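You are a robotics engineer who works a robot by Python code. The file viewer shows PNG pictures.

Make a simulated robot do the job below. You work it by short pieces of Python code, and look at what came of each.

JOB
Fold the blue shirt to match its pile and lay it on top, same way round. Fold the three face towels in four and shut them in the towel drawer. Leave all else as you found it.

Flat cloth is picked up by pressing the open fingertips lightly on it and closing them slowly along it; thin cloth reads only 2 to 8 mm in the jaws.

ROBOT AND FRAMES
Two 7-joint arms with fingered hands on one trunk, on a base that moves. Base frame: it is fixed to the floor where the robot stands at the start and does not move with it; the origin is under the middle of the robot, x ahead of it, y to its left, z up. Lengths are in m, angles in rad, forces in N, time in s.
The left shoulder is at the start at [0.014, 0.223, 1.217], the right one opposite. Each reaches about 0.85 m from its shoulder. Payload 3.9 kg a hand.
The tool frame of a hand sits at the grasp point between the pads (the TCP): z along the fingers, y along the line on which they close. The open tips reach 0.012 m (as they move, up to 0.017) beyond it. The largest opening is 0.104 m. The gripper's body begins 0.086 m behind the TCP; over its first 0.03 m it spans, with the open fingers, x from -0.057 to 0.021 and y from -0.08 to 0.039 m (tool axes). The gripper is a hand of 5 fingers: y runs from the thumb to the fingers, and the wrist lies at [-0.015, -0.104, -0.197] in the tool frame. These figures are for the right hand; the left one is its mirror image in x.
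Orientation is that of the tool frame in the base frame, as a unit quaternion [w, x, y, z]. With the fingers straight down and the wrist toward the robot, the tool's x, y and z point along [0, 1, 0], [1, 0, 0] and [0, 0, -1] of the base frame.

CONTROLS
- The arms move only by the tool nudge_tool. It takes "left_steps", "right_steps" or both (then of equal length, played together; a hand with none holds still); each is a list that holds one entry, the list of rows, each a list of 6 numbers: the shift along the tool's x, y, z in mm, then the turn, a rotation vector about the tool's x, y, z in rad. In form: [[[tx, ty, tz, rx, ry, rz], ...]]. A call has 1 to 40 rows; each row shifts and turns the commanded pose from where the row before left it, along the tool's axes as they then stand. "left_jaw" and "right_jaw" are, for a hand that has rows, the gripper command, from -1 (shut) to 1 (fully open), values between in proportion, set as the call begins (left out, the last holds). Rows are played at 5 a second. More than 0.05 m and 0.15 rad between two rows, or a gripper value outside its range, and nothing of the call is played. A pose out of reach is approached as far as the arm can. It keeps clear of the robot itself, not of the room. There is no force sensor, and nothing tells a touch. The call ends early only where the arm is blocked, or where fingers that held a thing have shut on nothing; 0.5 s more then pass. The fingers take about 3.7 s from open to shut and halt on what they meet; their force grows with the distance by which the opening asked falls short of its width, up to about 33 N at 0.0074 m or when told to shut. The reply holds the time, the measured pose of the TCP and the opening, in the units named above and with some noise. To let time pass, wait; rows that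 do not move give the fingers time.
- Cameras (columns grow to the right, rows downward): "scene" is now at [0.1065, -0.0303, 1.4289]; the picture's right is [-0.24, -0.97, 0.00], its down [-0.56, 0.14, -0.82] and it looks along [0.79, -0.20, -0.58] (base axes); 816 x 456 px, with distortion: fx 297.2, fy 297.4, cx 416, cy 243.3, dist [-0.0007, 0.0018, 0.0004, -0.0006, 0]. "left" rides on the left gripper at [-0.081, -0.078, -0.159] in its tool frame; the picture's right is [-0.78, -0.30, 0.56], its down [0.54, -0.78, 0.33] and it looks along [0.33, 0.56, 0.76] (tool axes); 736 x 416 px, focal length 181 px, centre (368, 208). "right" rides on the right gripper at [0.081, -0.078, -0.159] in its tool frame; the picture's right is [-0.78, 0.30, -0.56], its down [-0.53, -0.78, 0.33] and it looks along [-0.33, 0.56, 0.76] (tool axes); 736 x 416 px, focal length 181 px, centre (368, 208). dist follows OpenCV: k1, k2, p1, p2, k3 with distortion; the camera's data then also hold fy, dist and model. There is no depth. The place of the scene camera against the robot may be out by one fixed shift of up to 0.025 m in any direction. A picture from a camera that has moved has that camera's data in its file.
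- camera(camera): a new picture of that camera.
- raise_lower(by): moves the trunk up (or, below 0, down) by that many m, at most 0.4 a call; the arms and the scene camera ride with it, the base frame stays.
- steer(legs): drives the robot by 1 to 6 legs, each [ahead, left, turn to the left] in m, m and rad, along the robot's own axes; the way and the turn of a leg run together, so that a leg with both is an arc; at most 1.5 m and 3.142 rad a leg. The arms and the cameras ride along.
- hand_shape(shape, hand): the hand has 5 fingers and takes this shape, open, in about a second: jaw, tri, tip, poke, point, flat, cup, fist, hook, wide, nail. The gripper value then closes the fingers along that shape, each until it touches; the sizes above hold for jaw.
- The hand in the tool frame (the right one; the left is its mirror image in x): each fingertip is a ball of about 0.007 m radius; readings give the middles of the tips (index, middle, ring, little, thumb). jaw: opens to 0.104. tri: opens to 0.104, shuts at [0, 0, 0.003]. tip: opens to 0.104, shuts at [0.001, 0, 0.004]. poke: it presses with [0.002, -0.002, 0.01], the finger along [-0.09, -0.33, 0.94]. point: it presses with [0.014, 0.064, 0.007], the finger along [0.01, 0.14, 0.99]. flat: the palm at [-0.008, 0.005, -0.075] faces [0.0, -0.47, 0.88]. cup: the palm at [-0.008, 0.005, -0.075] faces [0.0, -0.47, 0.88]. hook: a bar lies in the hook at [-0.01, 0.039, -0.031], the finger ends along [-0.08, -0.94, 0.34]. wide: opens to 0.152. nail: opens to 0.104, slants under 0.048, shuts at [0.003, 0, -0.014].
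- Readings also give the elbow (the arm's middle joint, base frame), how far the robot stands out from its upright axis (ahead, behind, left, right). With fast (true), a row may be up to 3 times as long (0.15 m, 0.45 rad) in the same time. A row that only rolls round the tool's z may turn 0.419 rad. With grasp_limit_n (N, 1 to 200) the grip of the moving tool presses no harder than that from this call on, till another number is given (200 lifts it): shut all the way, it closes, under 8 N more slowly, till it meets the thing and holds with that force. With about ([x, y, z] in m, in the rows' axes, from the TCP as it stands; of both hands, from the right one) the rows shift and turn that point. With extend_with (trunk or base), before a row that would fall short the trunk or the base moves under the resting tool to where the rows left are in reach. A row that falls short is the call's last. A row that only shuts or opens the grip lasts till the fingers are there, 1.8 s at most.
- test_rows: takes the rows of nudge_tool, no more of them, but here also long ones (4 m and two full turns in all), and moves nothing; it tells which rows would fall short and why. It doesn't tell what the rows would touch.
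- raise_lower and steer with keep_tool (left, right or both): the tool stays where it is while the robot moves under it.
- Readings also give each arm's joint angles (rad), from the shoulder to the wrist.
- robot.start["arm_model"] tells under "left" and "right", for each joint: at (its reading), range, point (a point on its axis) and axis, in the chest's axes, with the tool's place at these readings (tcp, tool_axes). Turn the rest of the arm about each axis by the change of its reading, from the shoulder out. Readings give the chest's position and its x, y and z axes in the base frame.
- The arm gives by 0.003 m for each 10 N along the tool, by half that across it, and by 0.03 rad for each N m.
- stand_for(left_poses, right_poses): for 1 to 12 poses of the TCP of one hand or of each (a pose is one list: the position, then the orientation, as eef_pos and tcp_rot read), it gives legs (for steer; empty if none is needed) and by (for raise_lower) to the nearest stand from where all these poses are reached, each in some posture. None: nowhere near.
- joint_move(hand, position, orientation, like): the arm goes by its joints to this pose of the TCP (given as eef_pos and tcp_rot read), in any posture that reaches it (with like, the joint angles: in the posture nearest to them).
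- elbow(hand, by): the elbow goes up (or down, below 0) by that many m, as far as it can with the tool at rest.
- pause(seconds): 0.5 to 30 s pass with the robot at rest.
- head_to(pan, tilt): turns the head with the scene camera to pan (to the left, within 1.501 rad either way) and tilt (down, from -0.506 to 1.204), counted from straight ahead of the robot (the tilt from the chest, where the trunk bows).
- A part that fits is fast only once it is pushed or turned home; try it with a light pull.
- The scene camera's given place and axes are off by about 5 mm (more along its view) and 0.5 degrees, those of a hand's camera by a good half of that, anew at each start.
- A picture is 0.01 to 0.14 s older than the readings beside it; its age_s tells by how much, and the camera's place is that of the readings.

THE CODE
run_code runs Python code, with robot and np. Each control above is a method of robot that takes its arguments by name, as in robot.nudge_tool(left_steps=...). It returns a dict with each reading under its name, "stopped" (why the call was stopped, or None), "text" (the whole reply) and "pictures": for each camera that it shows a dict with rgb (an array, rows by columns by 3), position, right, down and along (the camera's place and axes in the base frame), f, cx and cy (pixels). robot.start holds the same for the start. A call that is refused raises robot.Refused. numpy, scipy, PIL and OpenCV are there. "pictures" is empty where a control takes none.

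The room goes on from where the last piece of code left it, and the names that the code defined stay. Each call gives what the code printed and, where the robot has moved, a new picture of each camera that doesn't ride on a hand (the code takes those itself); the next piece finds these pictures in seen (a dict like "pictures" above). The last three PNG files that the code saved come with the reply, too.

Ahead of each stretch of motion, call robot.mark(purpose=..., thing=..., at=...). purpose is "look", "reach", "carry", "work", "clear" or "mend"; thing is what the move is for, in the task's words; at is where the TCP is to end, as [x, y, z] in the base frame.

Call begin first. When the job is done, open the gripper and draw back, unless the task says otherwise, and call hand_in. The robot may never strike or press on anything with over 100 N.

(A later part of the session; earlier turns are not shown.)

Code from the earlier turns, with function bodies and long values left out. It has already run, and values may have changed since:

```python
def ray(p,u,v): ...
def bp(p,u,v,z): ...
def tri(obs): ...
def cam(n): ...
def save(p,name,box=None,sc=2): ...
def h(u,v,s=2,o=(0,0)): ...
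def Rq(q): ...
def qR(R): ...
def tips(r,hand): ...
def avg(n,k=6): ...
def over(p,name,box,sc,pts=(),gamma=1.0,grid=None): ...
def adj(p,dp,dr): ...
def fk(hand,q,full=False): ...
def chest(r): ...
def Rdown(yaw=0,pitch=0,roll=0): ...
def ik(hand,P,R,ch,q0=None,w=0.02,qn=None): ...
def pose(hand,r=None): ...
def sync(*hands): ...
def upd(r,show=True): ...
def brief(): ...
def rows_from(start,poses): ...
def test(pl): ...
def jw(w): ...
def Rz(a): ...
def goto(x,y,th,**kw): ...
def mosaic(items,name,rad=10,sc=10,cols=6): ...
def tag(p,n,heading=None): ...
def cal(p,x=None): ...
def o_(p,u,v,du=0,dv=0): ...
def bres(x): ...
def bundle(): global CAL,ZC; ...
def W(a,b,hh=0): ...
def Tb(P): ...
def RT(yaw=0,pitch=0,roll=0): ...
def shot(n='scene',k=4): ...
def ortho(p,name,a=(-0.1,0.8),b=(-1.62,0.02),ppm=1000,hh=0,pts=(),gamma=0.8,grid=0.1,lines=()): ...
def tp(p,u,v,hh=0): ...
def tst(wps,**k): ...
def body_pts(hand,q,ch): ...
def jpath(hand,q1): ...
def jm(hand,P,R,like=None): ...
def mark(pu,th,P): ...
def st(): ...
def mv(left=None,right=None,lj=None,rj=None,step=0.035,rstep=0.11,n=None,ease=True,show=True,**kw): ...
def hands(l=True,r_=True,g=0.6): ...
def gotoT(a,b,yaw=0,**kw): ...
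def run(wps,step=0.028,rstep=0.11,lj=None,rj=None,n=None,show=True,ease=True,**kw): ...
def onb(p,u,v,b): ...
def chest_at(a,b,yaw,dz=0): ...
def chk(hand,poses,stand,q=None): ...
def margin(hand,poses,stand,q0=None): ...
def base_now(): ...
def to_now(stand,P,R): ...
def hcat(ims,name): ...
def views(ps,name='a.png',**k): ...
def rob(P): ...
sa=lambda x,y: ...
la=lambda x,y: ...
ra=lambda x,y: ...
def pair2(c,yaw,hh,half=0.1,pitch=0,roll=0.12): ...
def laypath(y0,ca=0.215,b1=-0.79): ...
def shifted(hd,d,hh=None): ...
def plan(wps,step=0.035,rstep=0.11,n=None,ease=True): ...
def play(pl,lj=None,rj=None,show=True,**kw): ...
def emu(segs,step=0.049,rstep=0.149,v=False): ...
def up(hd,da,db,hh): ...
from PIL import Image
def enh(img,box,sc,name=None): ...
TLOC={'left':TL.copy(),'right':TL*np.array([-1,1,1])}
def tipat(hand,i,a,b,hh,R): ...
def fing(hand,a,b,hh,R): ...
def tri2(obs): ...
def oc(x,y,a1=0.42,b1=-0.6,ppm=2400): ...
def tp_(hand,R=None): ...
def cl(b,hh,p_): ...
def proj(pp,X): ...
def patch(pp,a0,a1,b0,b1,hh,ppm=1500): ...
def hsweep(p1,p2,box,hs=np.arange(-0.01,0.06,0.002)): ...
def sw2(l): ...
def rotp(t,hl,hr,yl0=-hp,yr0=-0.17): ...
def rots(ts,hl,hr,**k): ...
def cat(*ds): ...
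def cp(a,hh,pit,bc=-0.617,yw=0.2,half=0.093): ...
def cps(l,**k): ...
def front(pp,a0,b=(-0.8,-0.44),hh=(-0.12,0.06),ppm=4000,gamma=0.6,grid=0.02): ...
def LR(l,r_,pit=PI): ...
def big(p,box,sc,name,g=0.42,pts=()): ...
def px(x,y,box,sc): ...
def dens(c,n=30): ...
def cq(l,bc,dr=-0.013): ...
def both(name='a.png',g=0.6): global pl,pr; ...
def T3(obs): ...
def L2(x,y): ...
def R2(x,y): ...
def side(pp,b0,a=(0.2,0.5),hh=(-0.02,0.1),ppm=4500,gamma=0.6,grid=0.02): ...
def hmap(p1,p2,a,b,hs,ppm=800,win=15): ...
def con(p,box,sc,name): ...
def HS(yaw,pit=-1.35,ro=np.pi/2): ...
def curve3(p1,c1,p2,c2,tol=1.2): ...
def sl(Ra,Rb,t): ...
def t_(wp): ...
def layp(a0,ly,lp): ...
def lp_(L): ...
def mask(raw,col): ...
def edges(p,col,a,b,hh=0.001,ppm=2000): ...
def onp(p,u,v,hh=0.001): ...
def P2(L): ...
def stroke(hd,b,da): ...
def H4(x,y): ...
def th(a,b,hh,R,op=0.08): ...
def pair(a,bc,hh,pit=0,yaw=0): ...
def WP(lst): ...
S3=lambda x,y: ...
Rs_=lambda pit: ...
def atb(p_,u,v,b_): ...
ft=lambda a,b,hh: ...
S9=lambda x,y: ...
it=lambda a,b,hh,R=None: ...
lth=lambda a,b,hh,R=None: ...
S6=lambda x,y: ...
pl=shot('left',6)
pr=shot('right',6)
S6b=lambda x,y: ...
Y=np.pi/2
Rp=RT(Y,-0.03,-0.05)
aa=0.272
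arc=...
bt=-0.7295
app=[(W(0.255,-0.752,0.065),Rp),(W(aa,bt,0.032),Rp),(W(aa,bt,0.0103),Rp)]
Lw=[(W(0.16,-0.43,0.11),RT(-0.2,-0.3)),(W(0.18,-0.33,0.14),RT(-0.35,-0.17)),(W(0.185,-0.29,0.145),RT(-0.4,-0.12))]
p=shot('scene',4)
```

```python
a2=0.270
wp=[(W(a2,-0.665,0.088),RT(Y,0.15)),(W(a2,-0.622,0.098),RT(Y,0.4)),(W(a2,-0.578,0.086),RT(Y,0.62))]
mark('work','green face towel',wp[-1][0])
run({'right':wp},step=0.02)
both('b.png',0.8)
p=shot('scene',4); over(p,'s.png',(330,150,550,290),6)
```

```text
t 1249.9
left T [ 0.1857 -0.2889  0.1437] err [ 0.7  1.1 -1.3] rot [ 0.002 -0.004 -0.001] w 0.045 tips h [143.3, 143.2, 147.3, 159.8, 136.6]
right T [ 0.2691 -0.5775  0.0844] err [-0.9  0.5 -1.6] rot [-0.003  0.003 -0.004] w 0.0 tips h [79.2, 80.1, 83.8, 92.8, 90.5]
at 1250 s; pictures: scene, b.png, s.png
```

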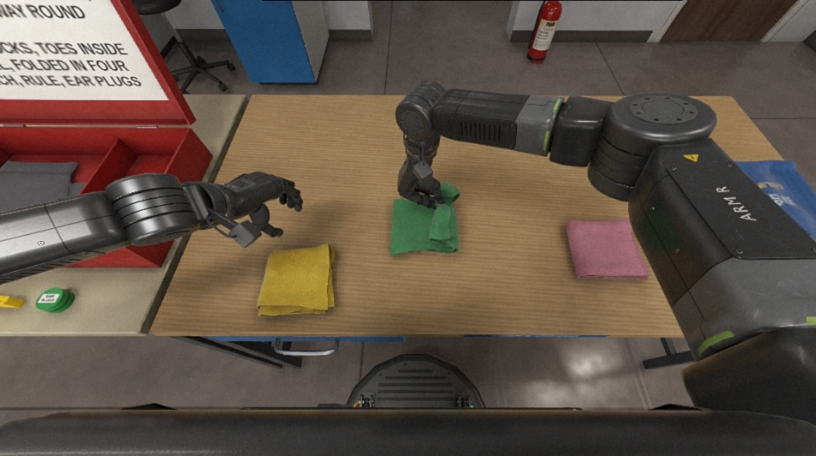

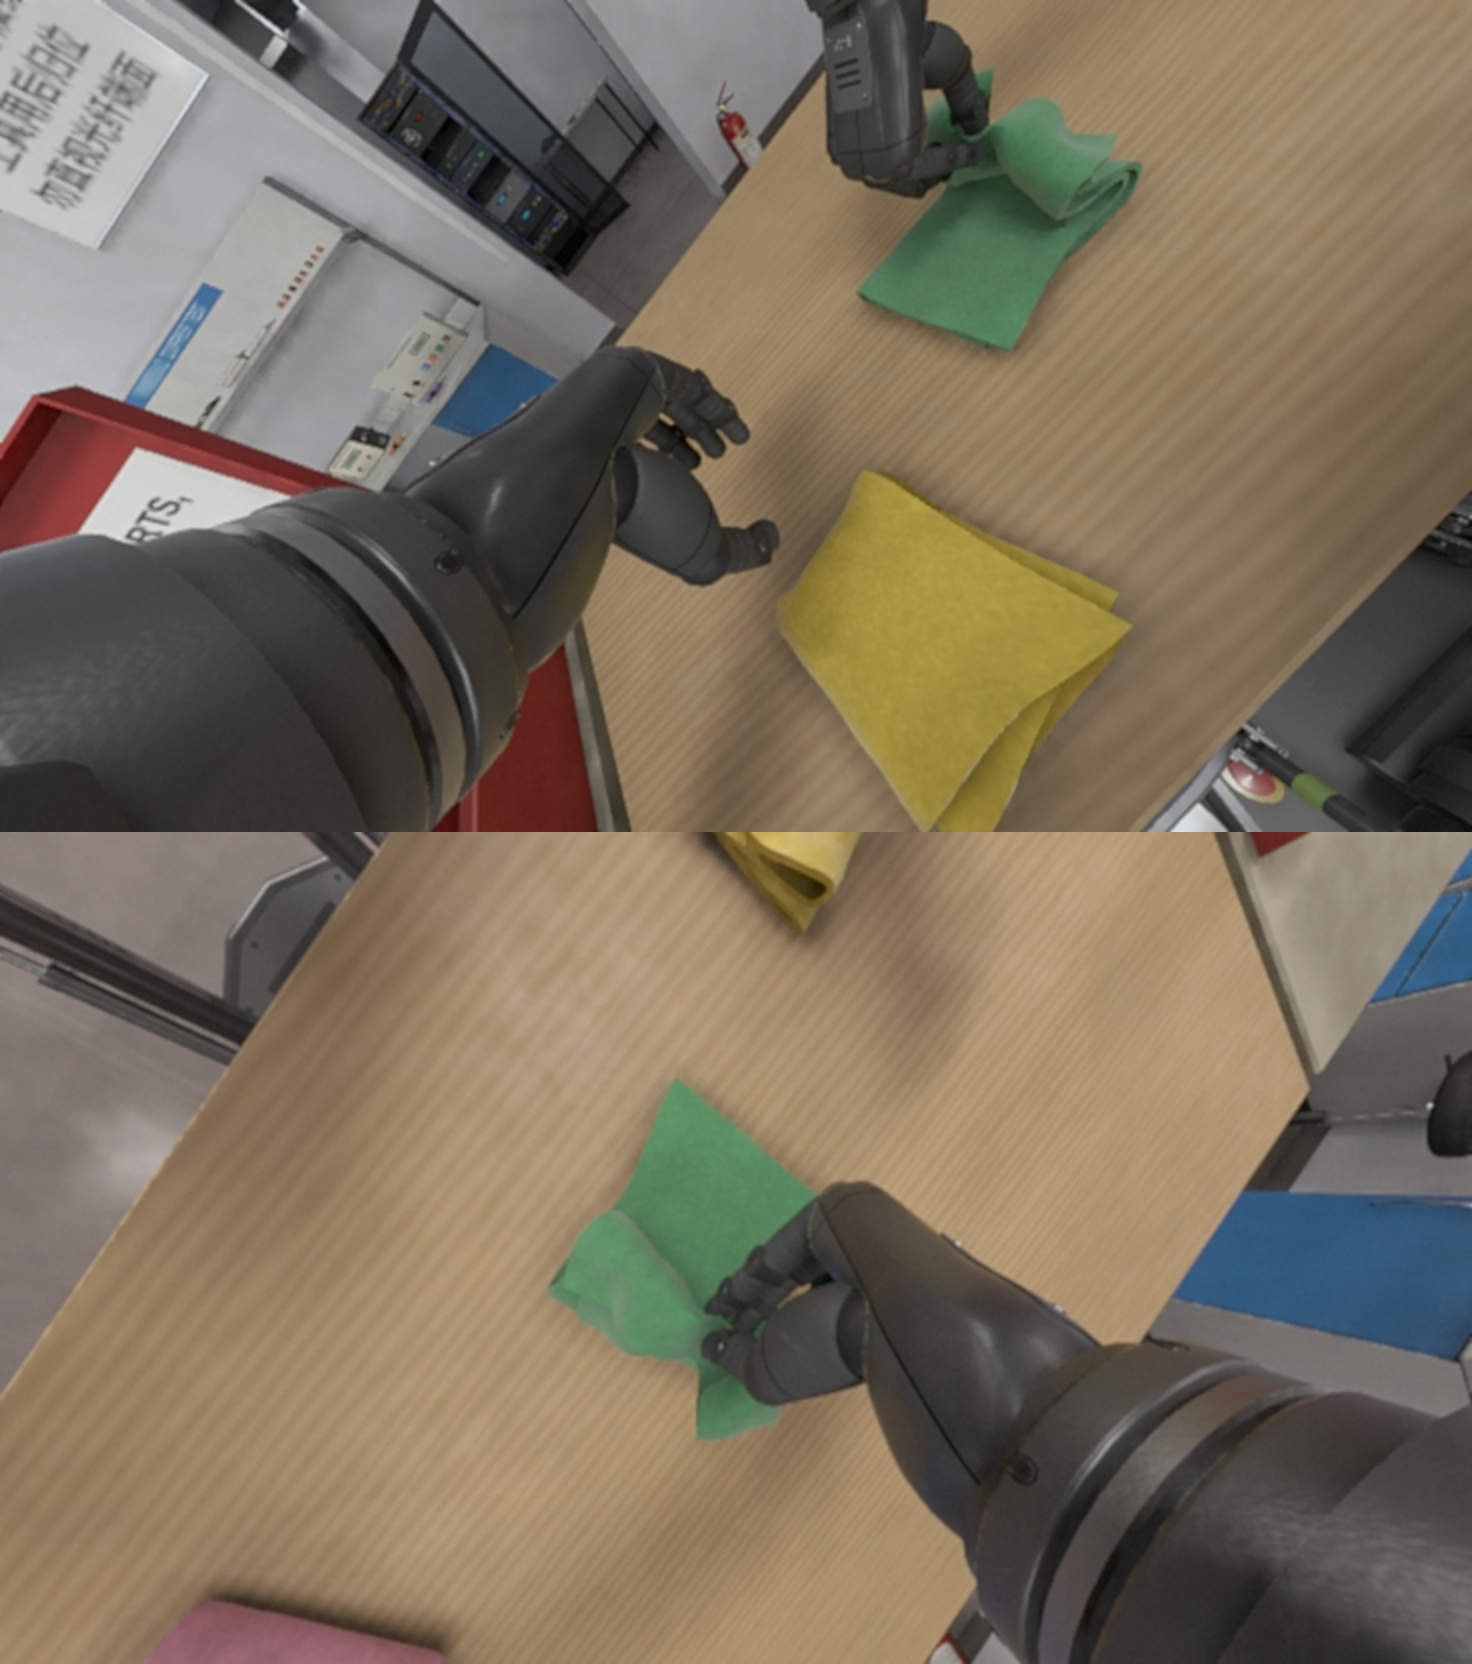

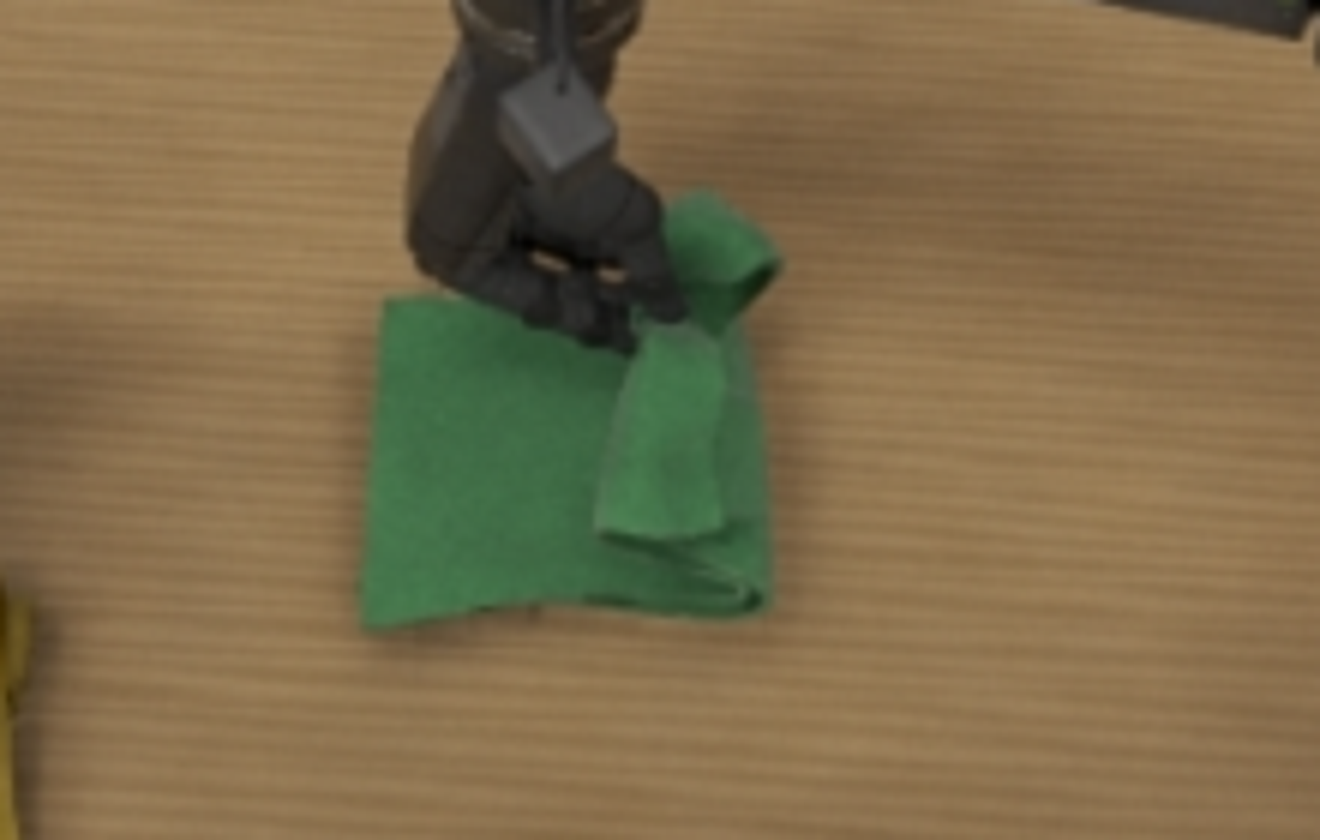

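```python
print('left edge',onp(*S6(385,297),0.004),onp(*S6(363,630),0.002),onp(*L2(860,295),0.003),onp(*L2(1012,350),0.002))
print('fold near',T3([S6(772,600),L2(1141,168),R2(549,1290)]))
print('crease near',T3([S6(596,530),L2(1058,218),R2(617,1210)]))
print('tail corner near',T3([S6(722,528),L2(1115,137)]))
print('tail corner far',T3([S6(783,262),L2(993,70),R2(697,1438)]))
M=Image.new('RGB',(1500,1500))
M.paste(over(pl,None,(420,20,590,185),5,[],0.7),(0,0)); M.paste(over(pr,None,(260,110,420,320),4,[],0.7),(860,0)); M.save('z.png')
```

```text
left edge [ 0.3396 -0.4801  0.004 ] [ 0.18   -0.4776  0.002 ] [ 0.3367 -0.4869  0.003 ] [ 0.1789 -0.4796  0.002 ]
fold near (array([ 0.187, -0.634,  0.014]), [[-0.5, -0.2], [-0.1, 0.6], [-0.9, 1.1]])
crease near (array([ 0.197, -0.565,  0.043]), [[-0.8, 1.5], [1.8, -2.3], [3.2, 1.5]])
tail corner near (array([ 0.194, -0.612,  0.058]), [[0.0, -0.4], [0.5, 0.3]])
tail corner far (array([ 0.283, -0.634,  0.1  ]), [[-0.5, -0.3], [0.7, 0.7], [-0.2, 1.6]])
at 1250 s; pictures: z.png
```

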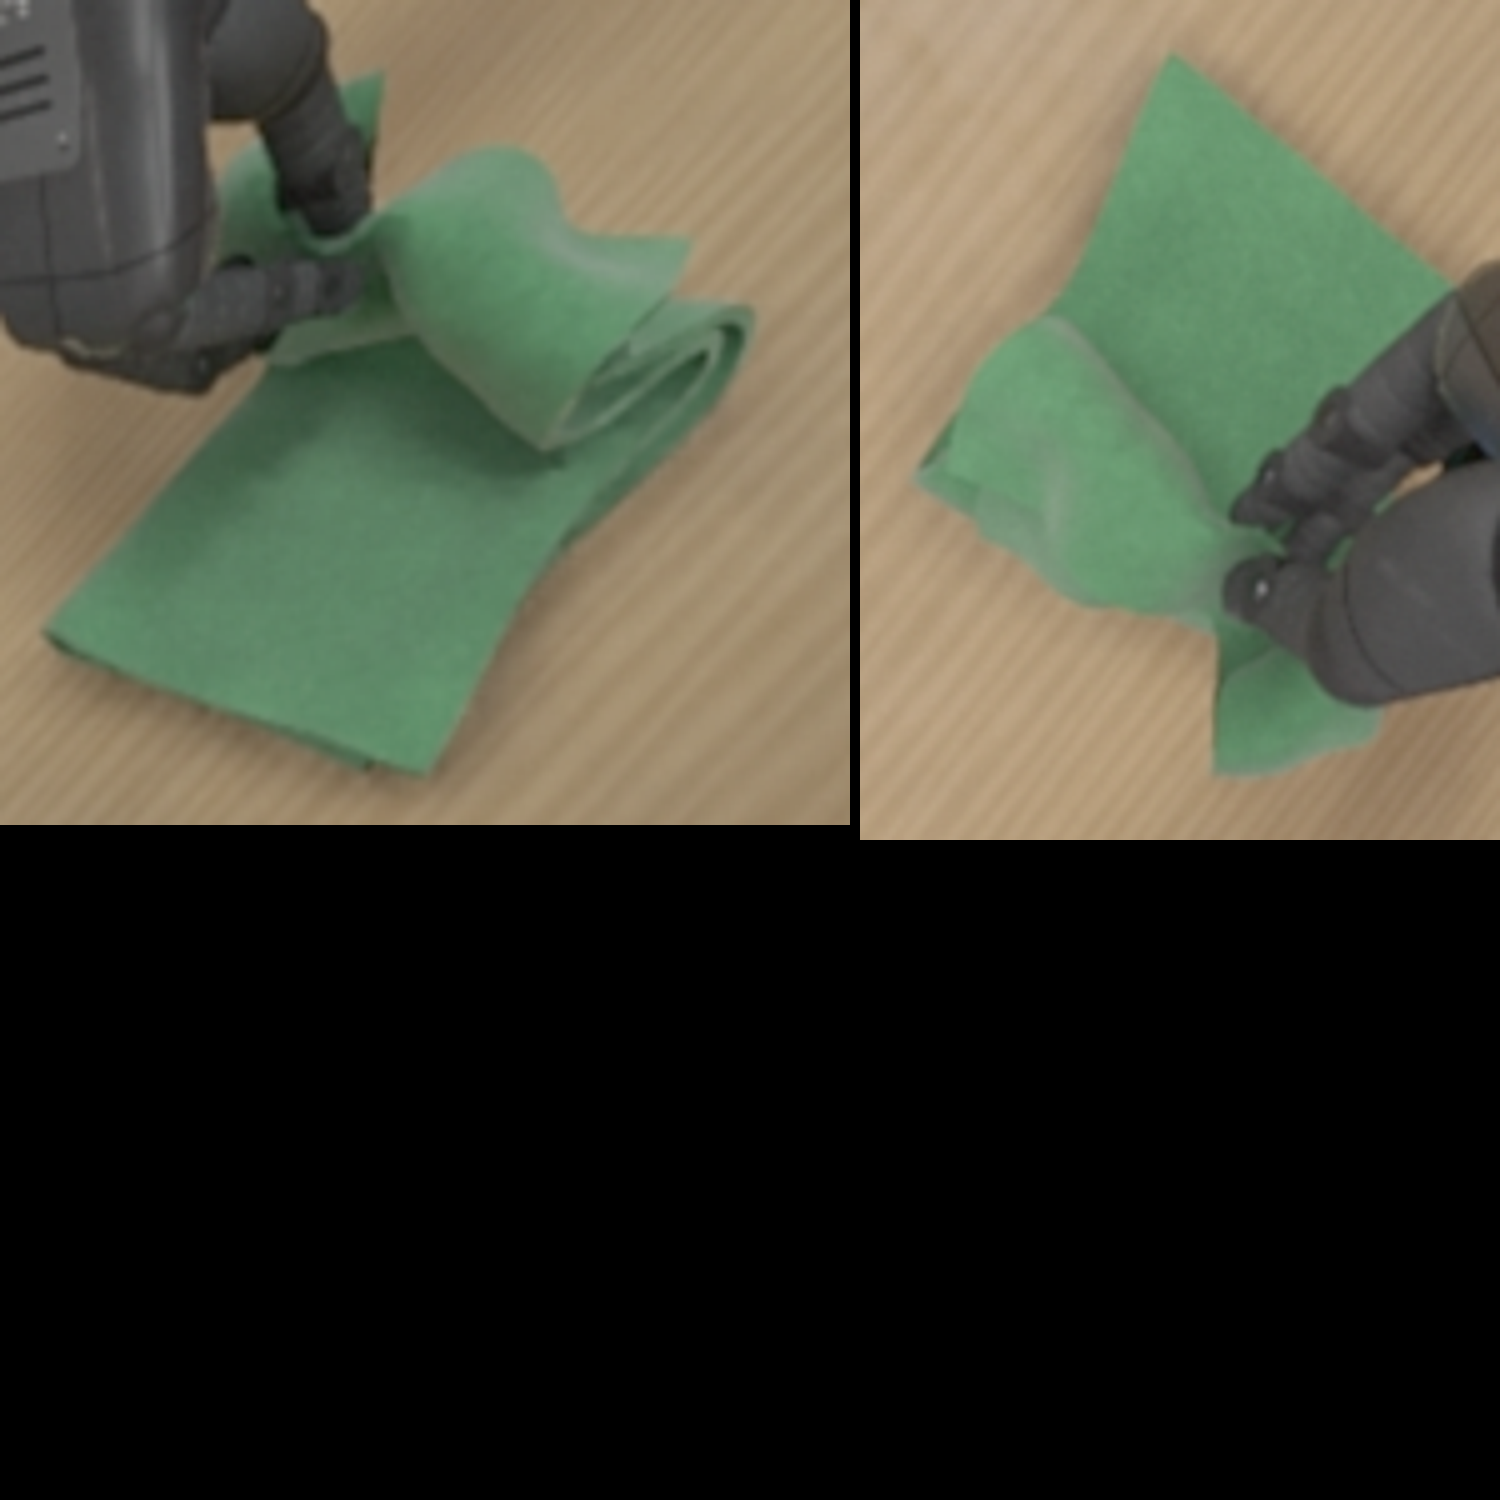

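```python
a3=0.267
Rz9=RT(Y,0.85)
wp=[(W(a3+0.001,-0.555,0.068),RT(Y,0.75)),(W(a3,-0.537,0.040),Rz9)]
out=[(W(a3,-0.505,0.046),Rz9),(W(a3,-0.475,0.06),RT(Y,0.75))]
print(t_({'right':wp+out}))
mark('work','green face towel',wp[-1][0])
run({'right':wp},n=5)
both('b.png',0.8)
p=shot('scene',4); over(p,'s.png',(330,150,550,290),6)
```

```text
(7, 'every row is in reach')
t 1251.6
left T [ 0.1859 -0.2889  0.1438] err [ 0.9  1.1 -1.2] rot [ 0.002 -0.004 -0.001] w 0.045 tips h [143.4, 143.3, 147.4, 159.9, 136.7]
right T [ 0.2664 -0.5358  0.0386] err [-0.6  1.2 -1.4] rot [-0.004  0.001  0.002] w 0.0 tips h [33.6, 34.9, 38.2, 44.9, 47.4]
at 1252 s; pictures: scene, b.png, s.png
```

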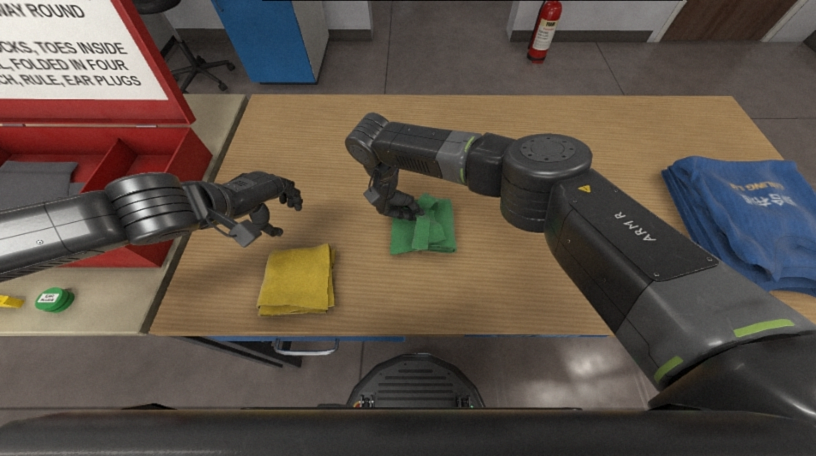

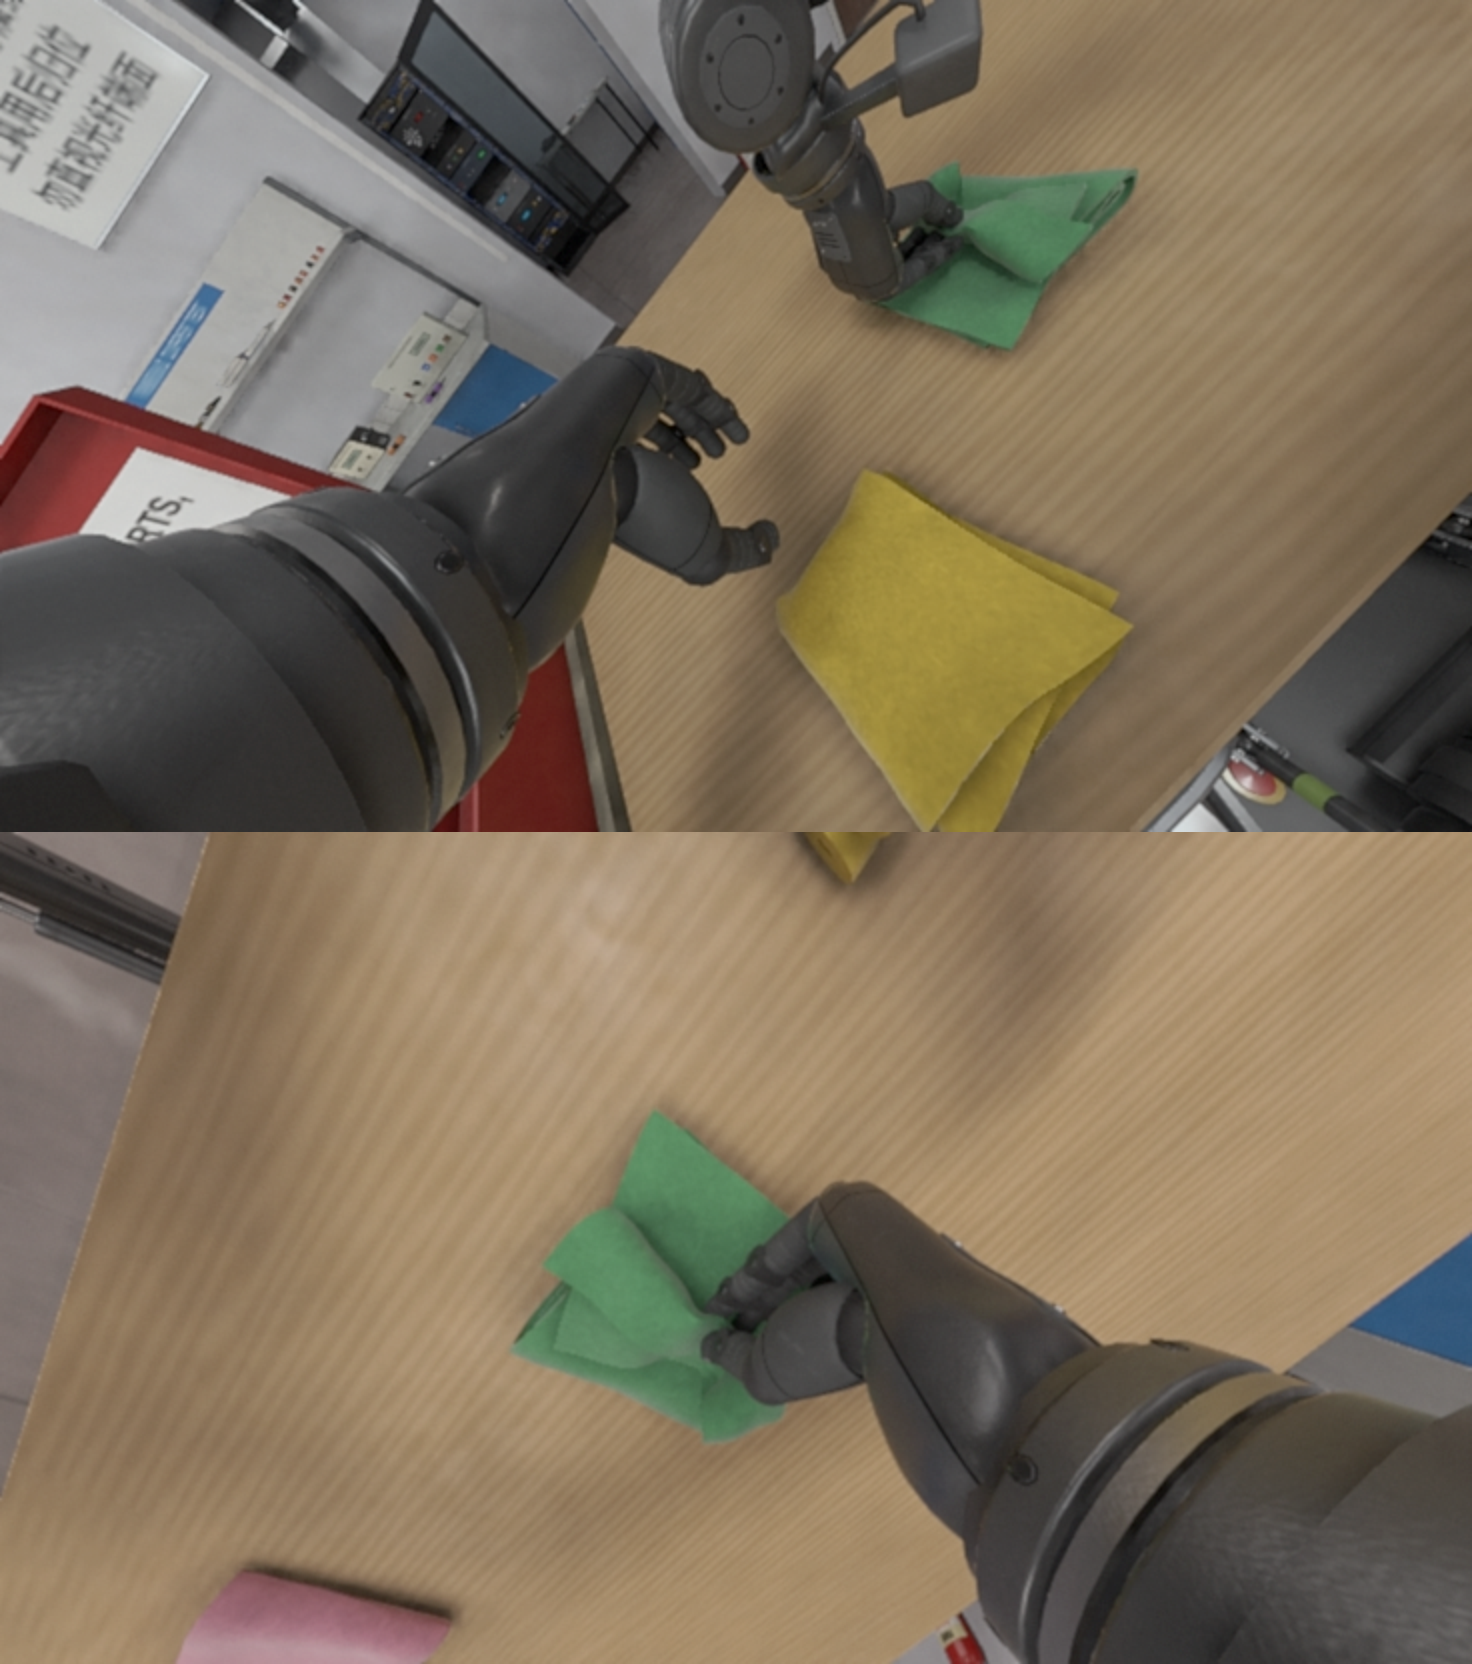

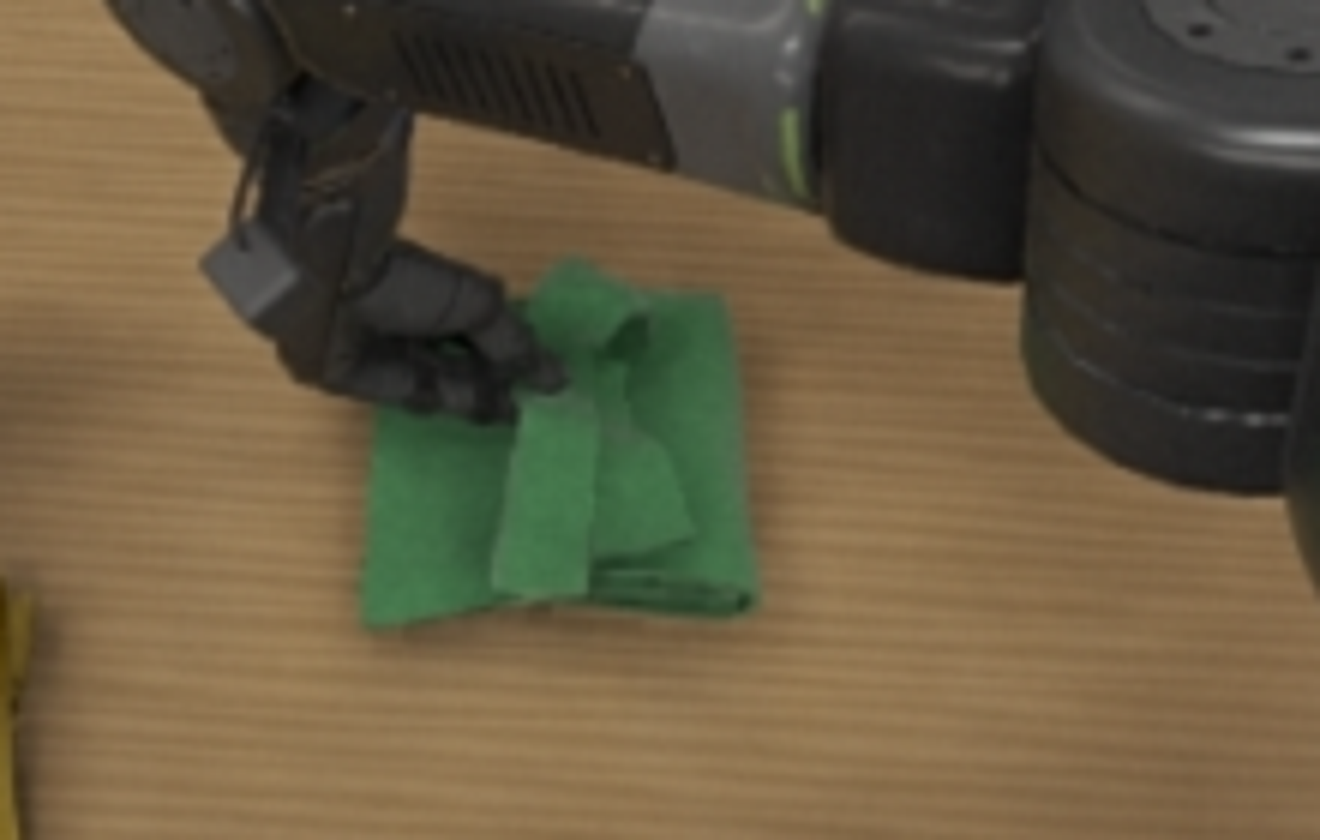

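```python
mark('clear','green face towel',W(a3,-0.48,0.065))
mv(right=[(W(a3,-0.536,0.041),Rz9)],n=4,ease=False,rj=0.04,show=False)
run({'right':[(W(a3,-0.505,0.044),Rz9),(W(a3,-0.485,0.055),RT(Y,0.75)),(W(a3,-0.485,0.085),RT(Y,0.6))]},n=6)
both('b.png',0.8)
p=shot('scene',4); over(p,'s.png',(330,150,550,290),6)
```

```text
t 1255.0
left T [ 0.1859 -0.289   0.1436] err [ 0.9  1.  -1.4] rot [ 0.002 -0.004 -0.001] w 0.045 tips h [143.2, 143.1, 147.2, 159.7, 136.5]
right T [ 0.2667 -0.4838  0.0838] err [-0.3  1.2 -1.2] rot [-0.001 -0.003  0.002] w 0.04 tips h [65.4, 65.9, 67.8, 77.5, 96.9]
at 1255 s; pictures: scene, b.png, s.png
```

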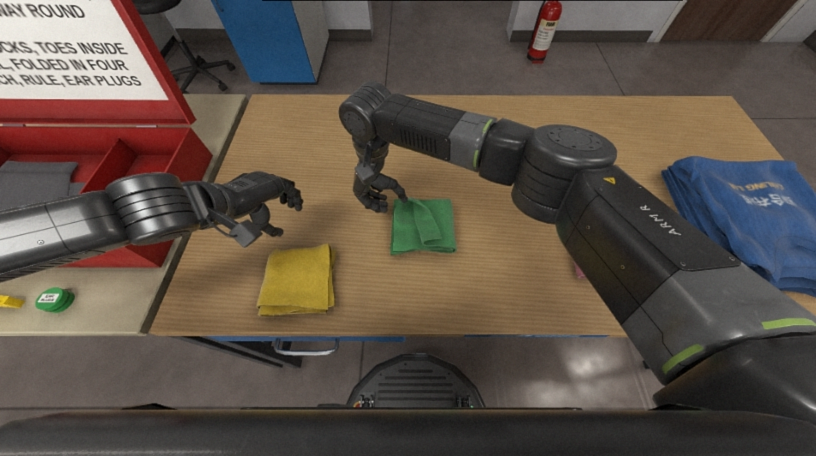

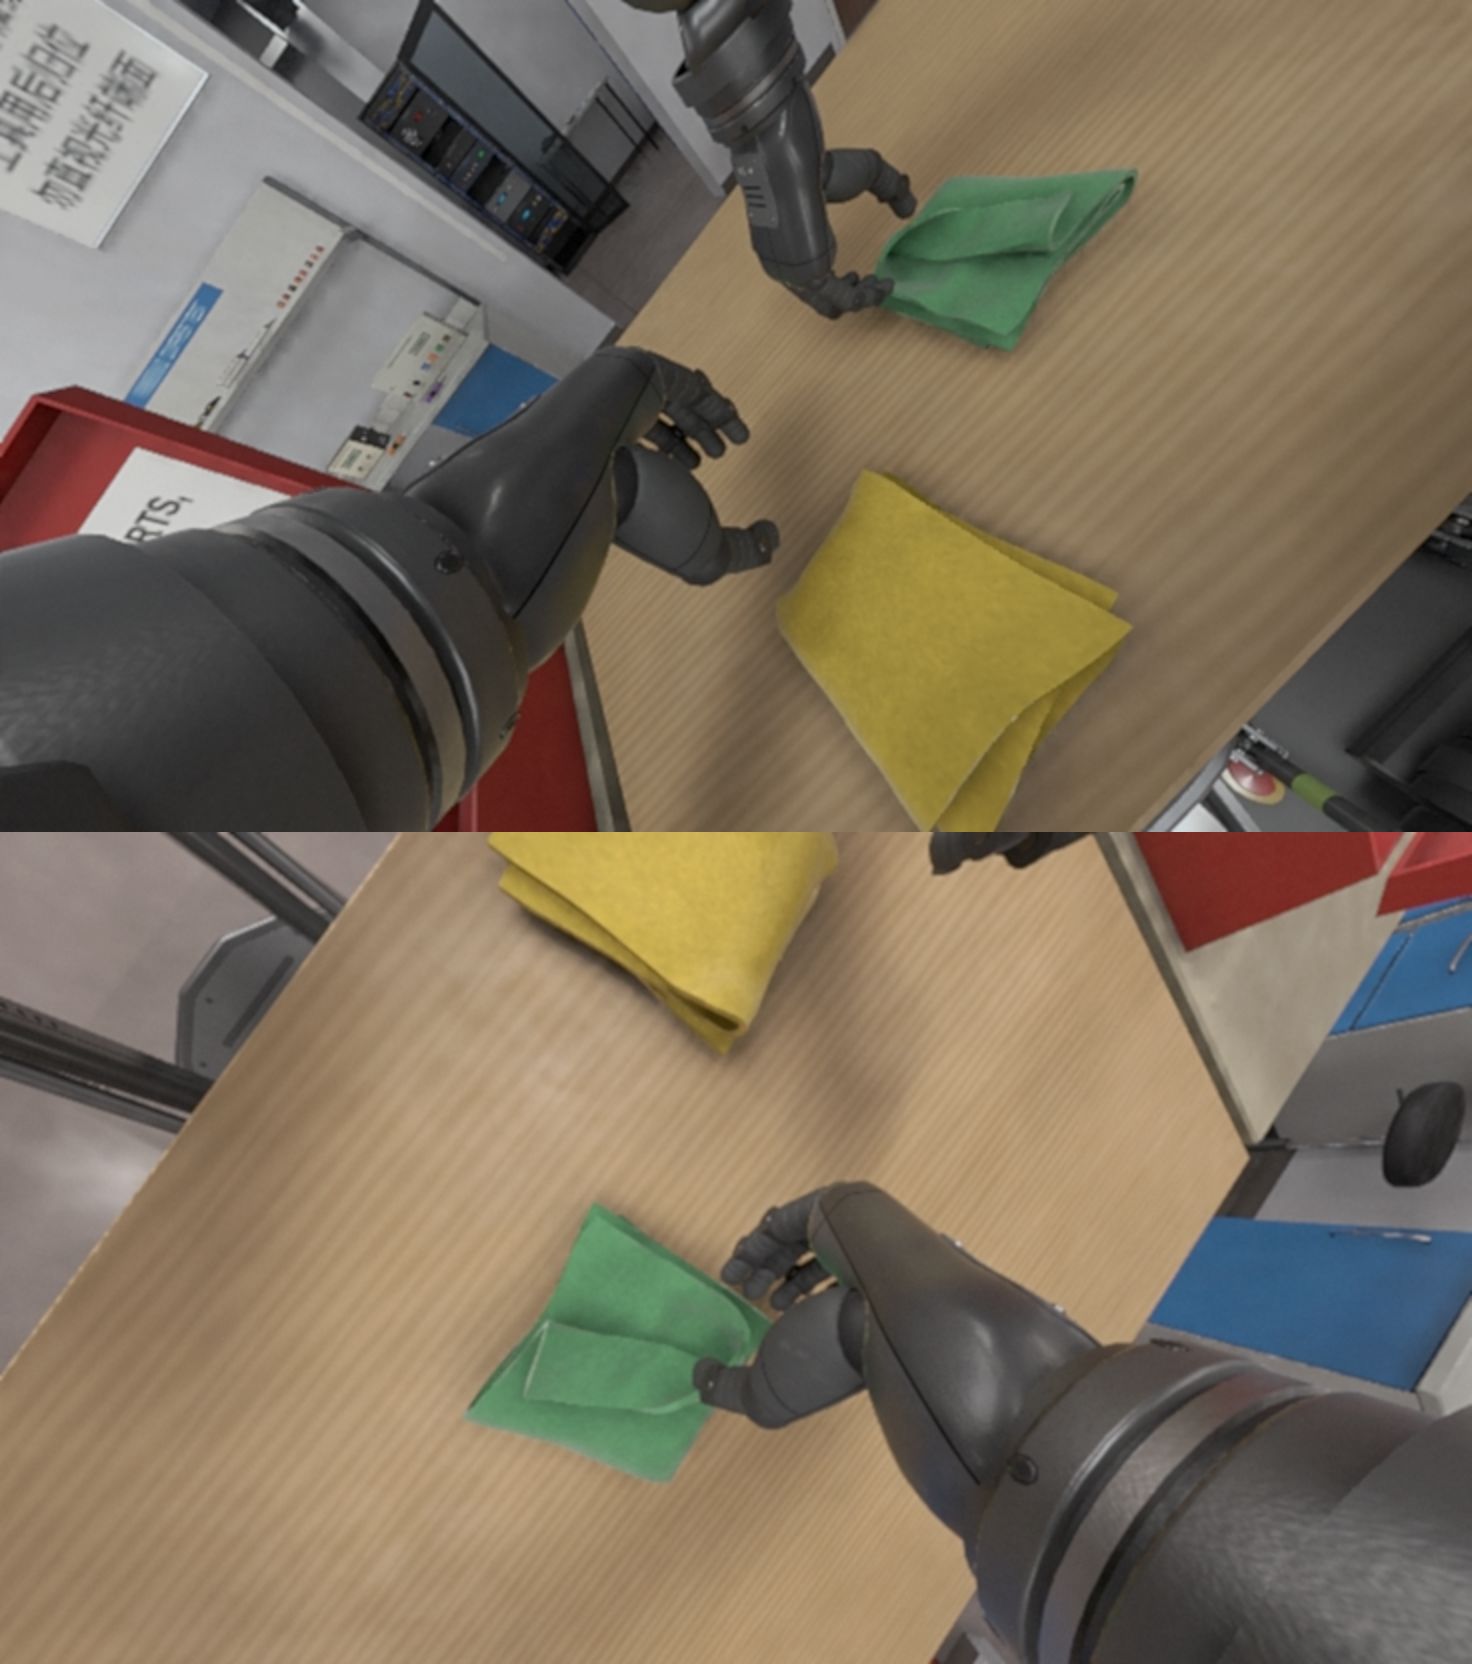

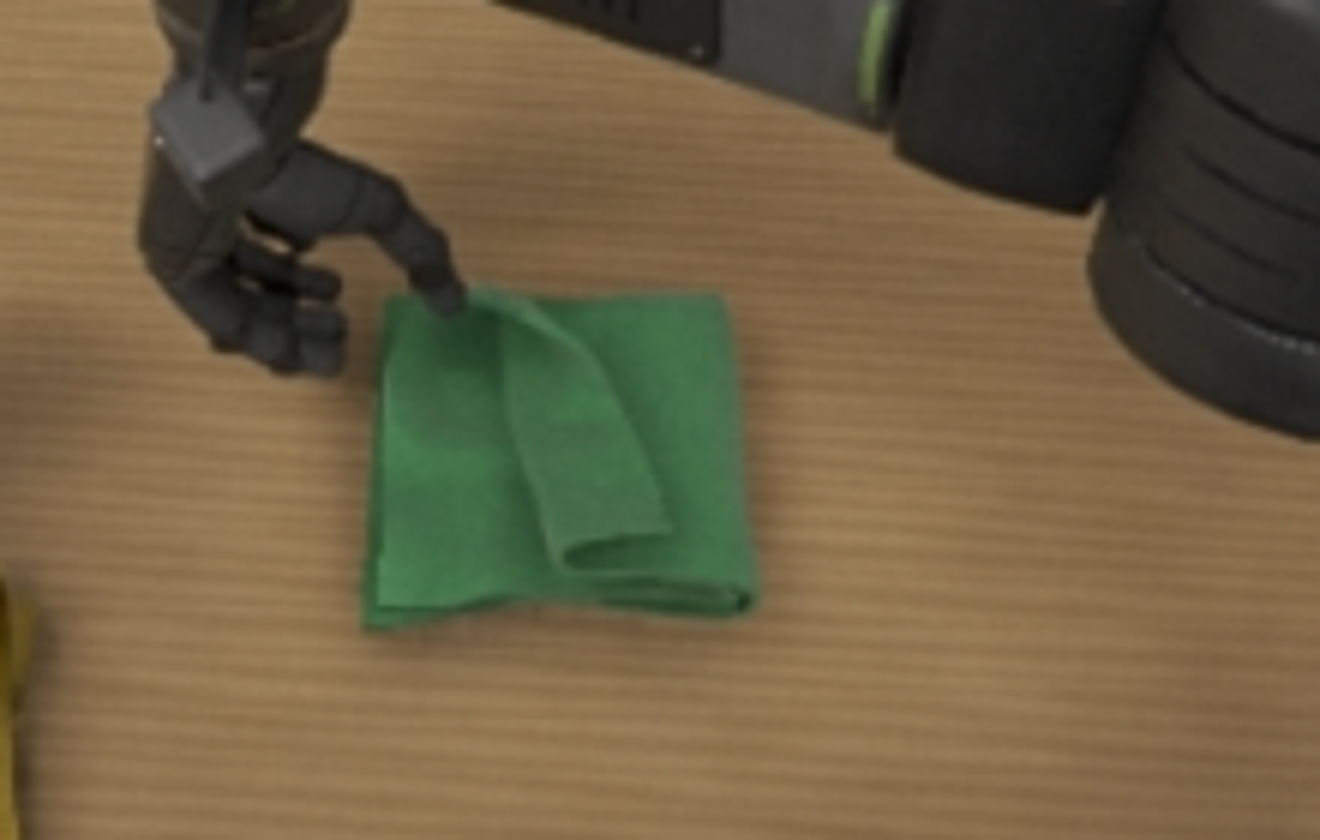

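```python
print('strip corner',T3([S6(672,532),L2(1063,197),R2(527,1400)]))
print('crease near',T3([S6(556,560),L2(1052,248),R2(548,1323)]))
print('strip far',T3([S6(590,350),R2(655,1412)]))
print(TLOC['right'])
ortho(pr,'o.png',a=(0.15,0.38),b=(-0.68,-0.43),ppm=4000,hh=0.01,grid=0.02)
```

```text
strip corner (array([ 0.212, -0.596,  0.026]), [[-0.0, -0.8], [2.1, -0.1], [1.1, -0.4]])
crease near (array([ 0.196, -0.551,  0.026]), [[-0.2, 0.5], [-0.7, -0.2], [-0.2, 0.6]])
strip far (array([ 0.279, -0.564,  0.045]), [[-0.5, 0.9], [0.7, 1.9]])
[[ 0.0056  0.0299  0.0033]
 [-0.0106  0.0297  0.0049]
 [-0.0268  0.0299  0.0001]
 [-0.0429  0.0317 -0.0116]
 [-0.0001 -0.0314  0.0031]]
at 1255 s; pictures: o.png
```

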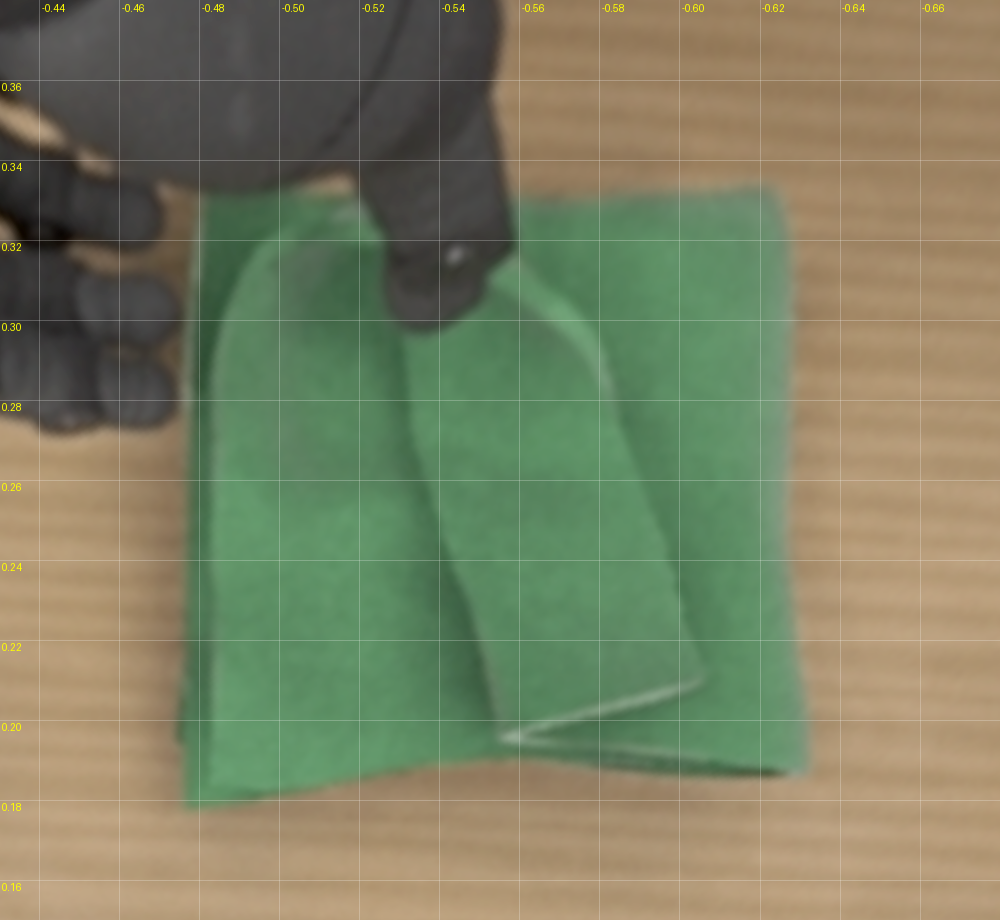

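```python
Rs=RT(Y,-0.40)
wp=[(W(0.255,-0.525,0.10),RT(Y,0.15)),th(0.237,-0.603,0.058,RT(Y,-0.33)),th(0.235,-0.606,0.031,Rs),th(0.235,-0.594,0.0228,Rs)]
sw=[th(0.233,-0.55,0.022,Rs),th(0.230,-0.515,0.023,Rs),th(0.228,-0.487,0.029,Rs),th(0.228,-0.47,0.06,Rs)]
print(t_({'right':wp+sw}))
mark('work','green face towel',sw[-2][0])
run({'right':wp},rj=0.08)
both('b.png',0.8)
```

```text
(18, 'every row is in reach')
t 1258.1
left T [ 0.1854 -0.2892  0.1439] err [ 0.4  0.8 -1.1] rot [ 0.002 -0.004 -0.001] w 0.045 tips h [143.5, 143.4, 147.5, 160.0, 136.8]
right T [ 0.2345 -0.55    0.0427] err [-0.5  0.5 -0.6] rot [-0.001 -0.002 -0.   ] w 0.0814 tips h [56.8, 57.4, 61.1, 75.2, 22.2]
at 1258 s; pictures: scene, b.png
```

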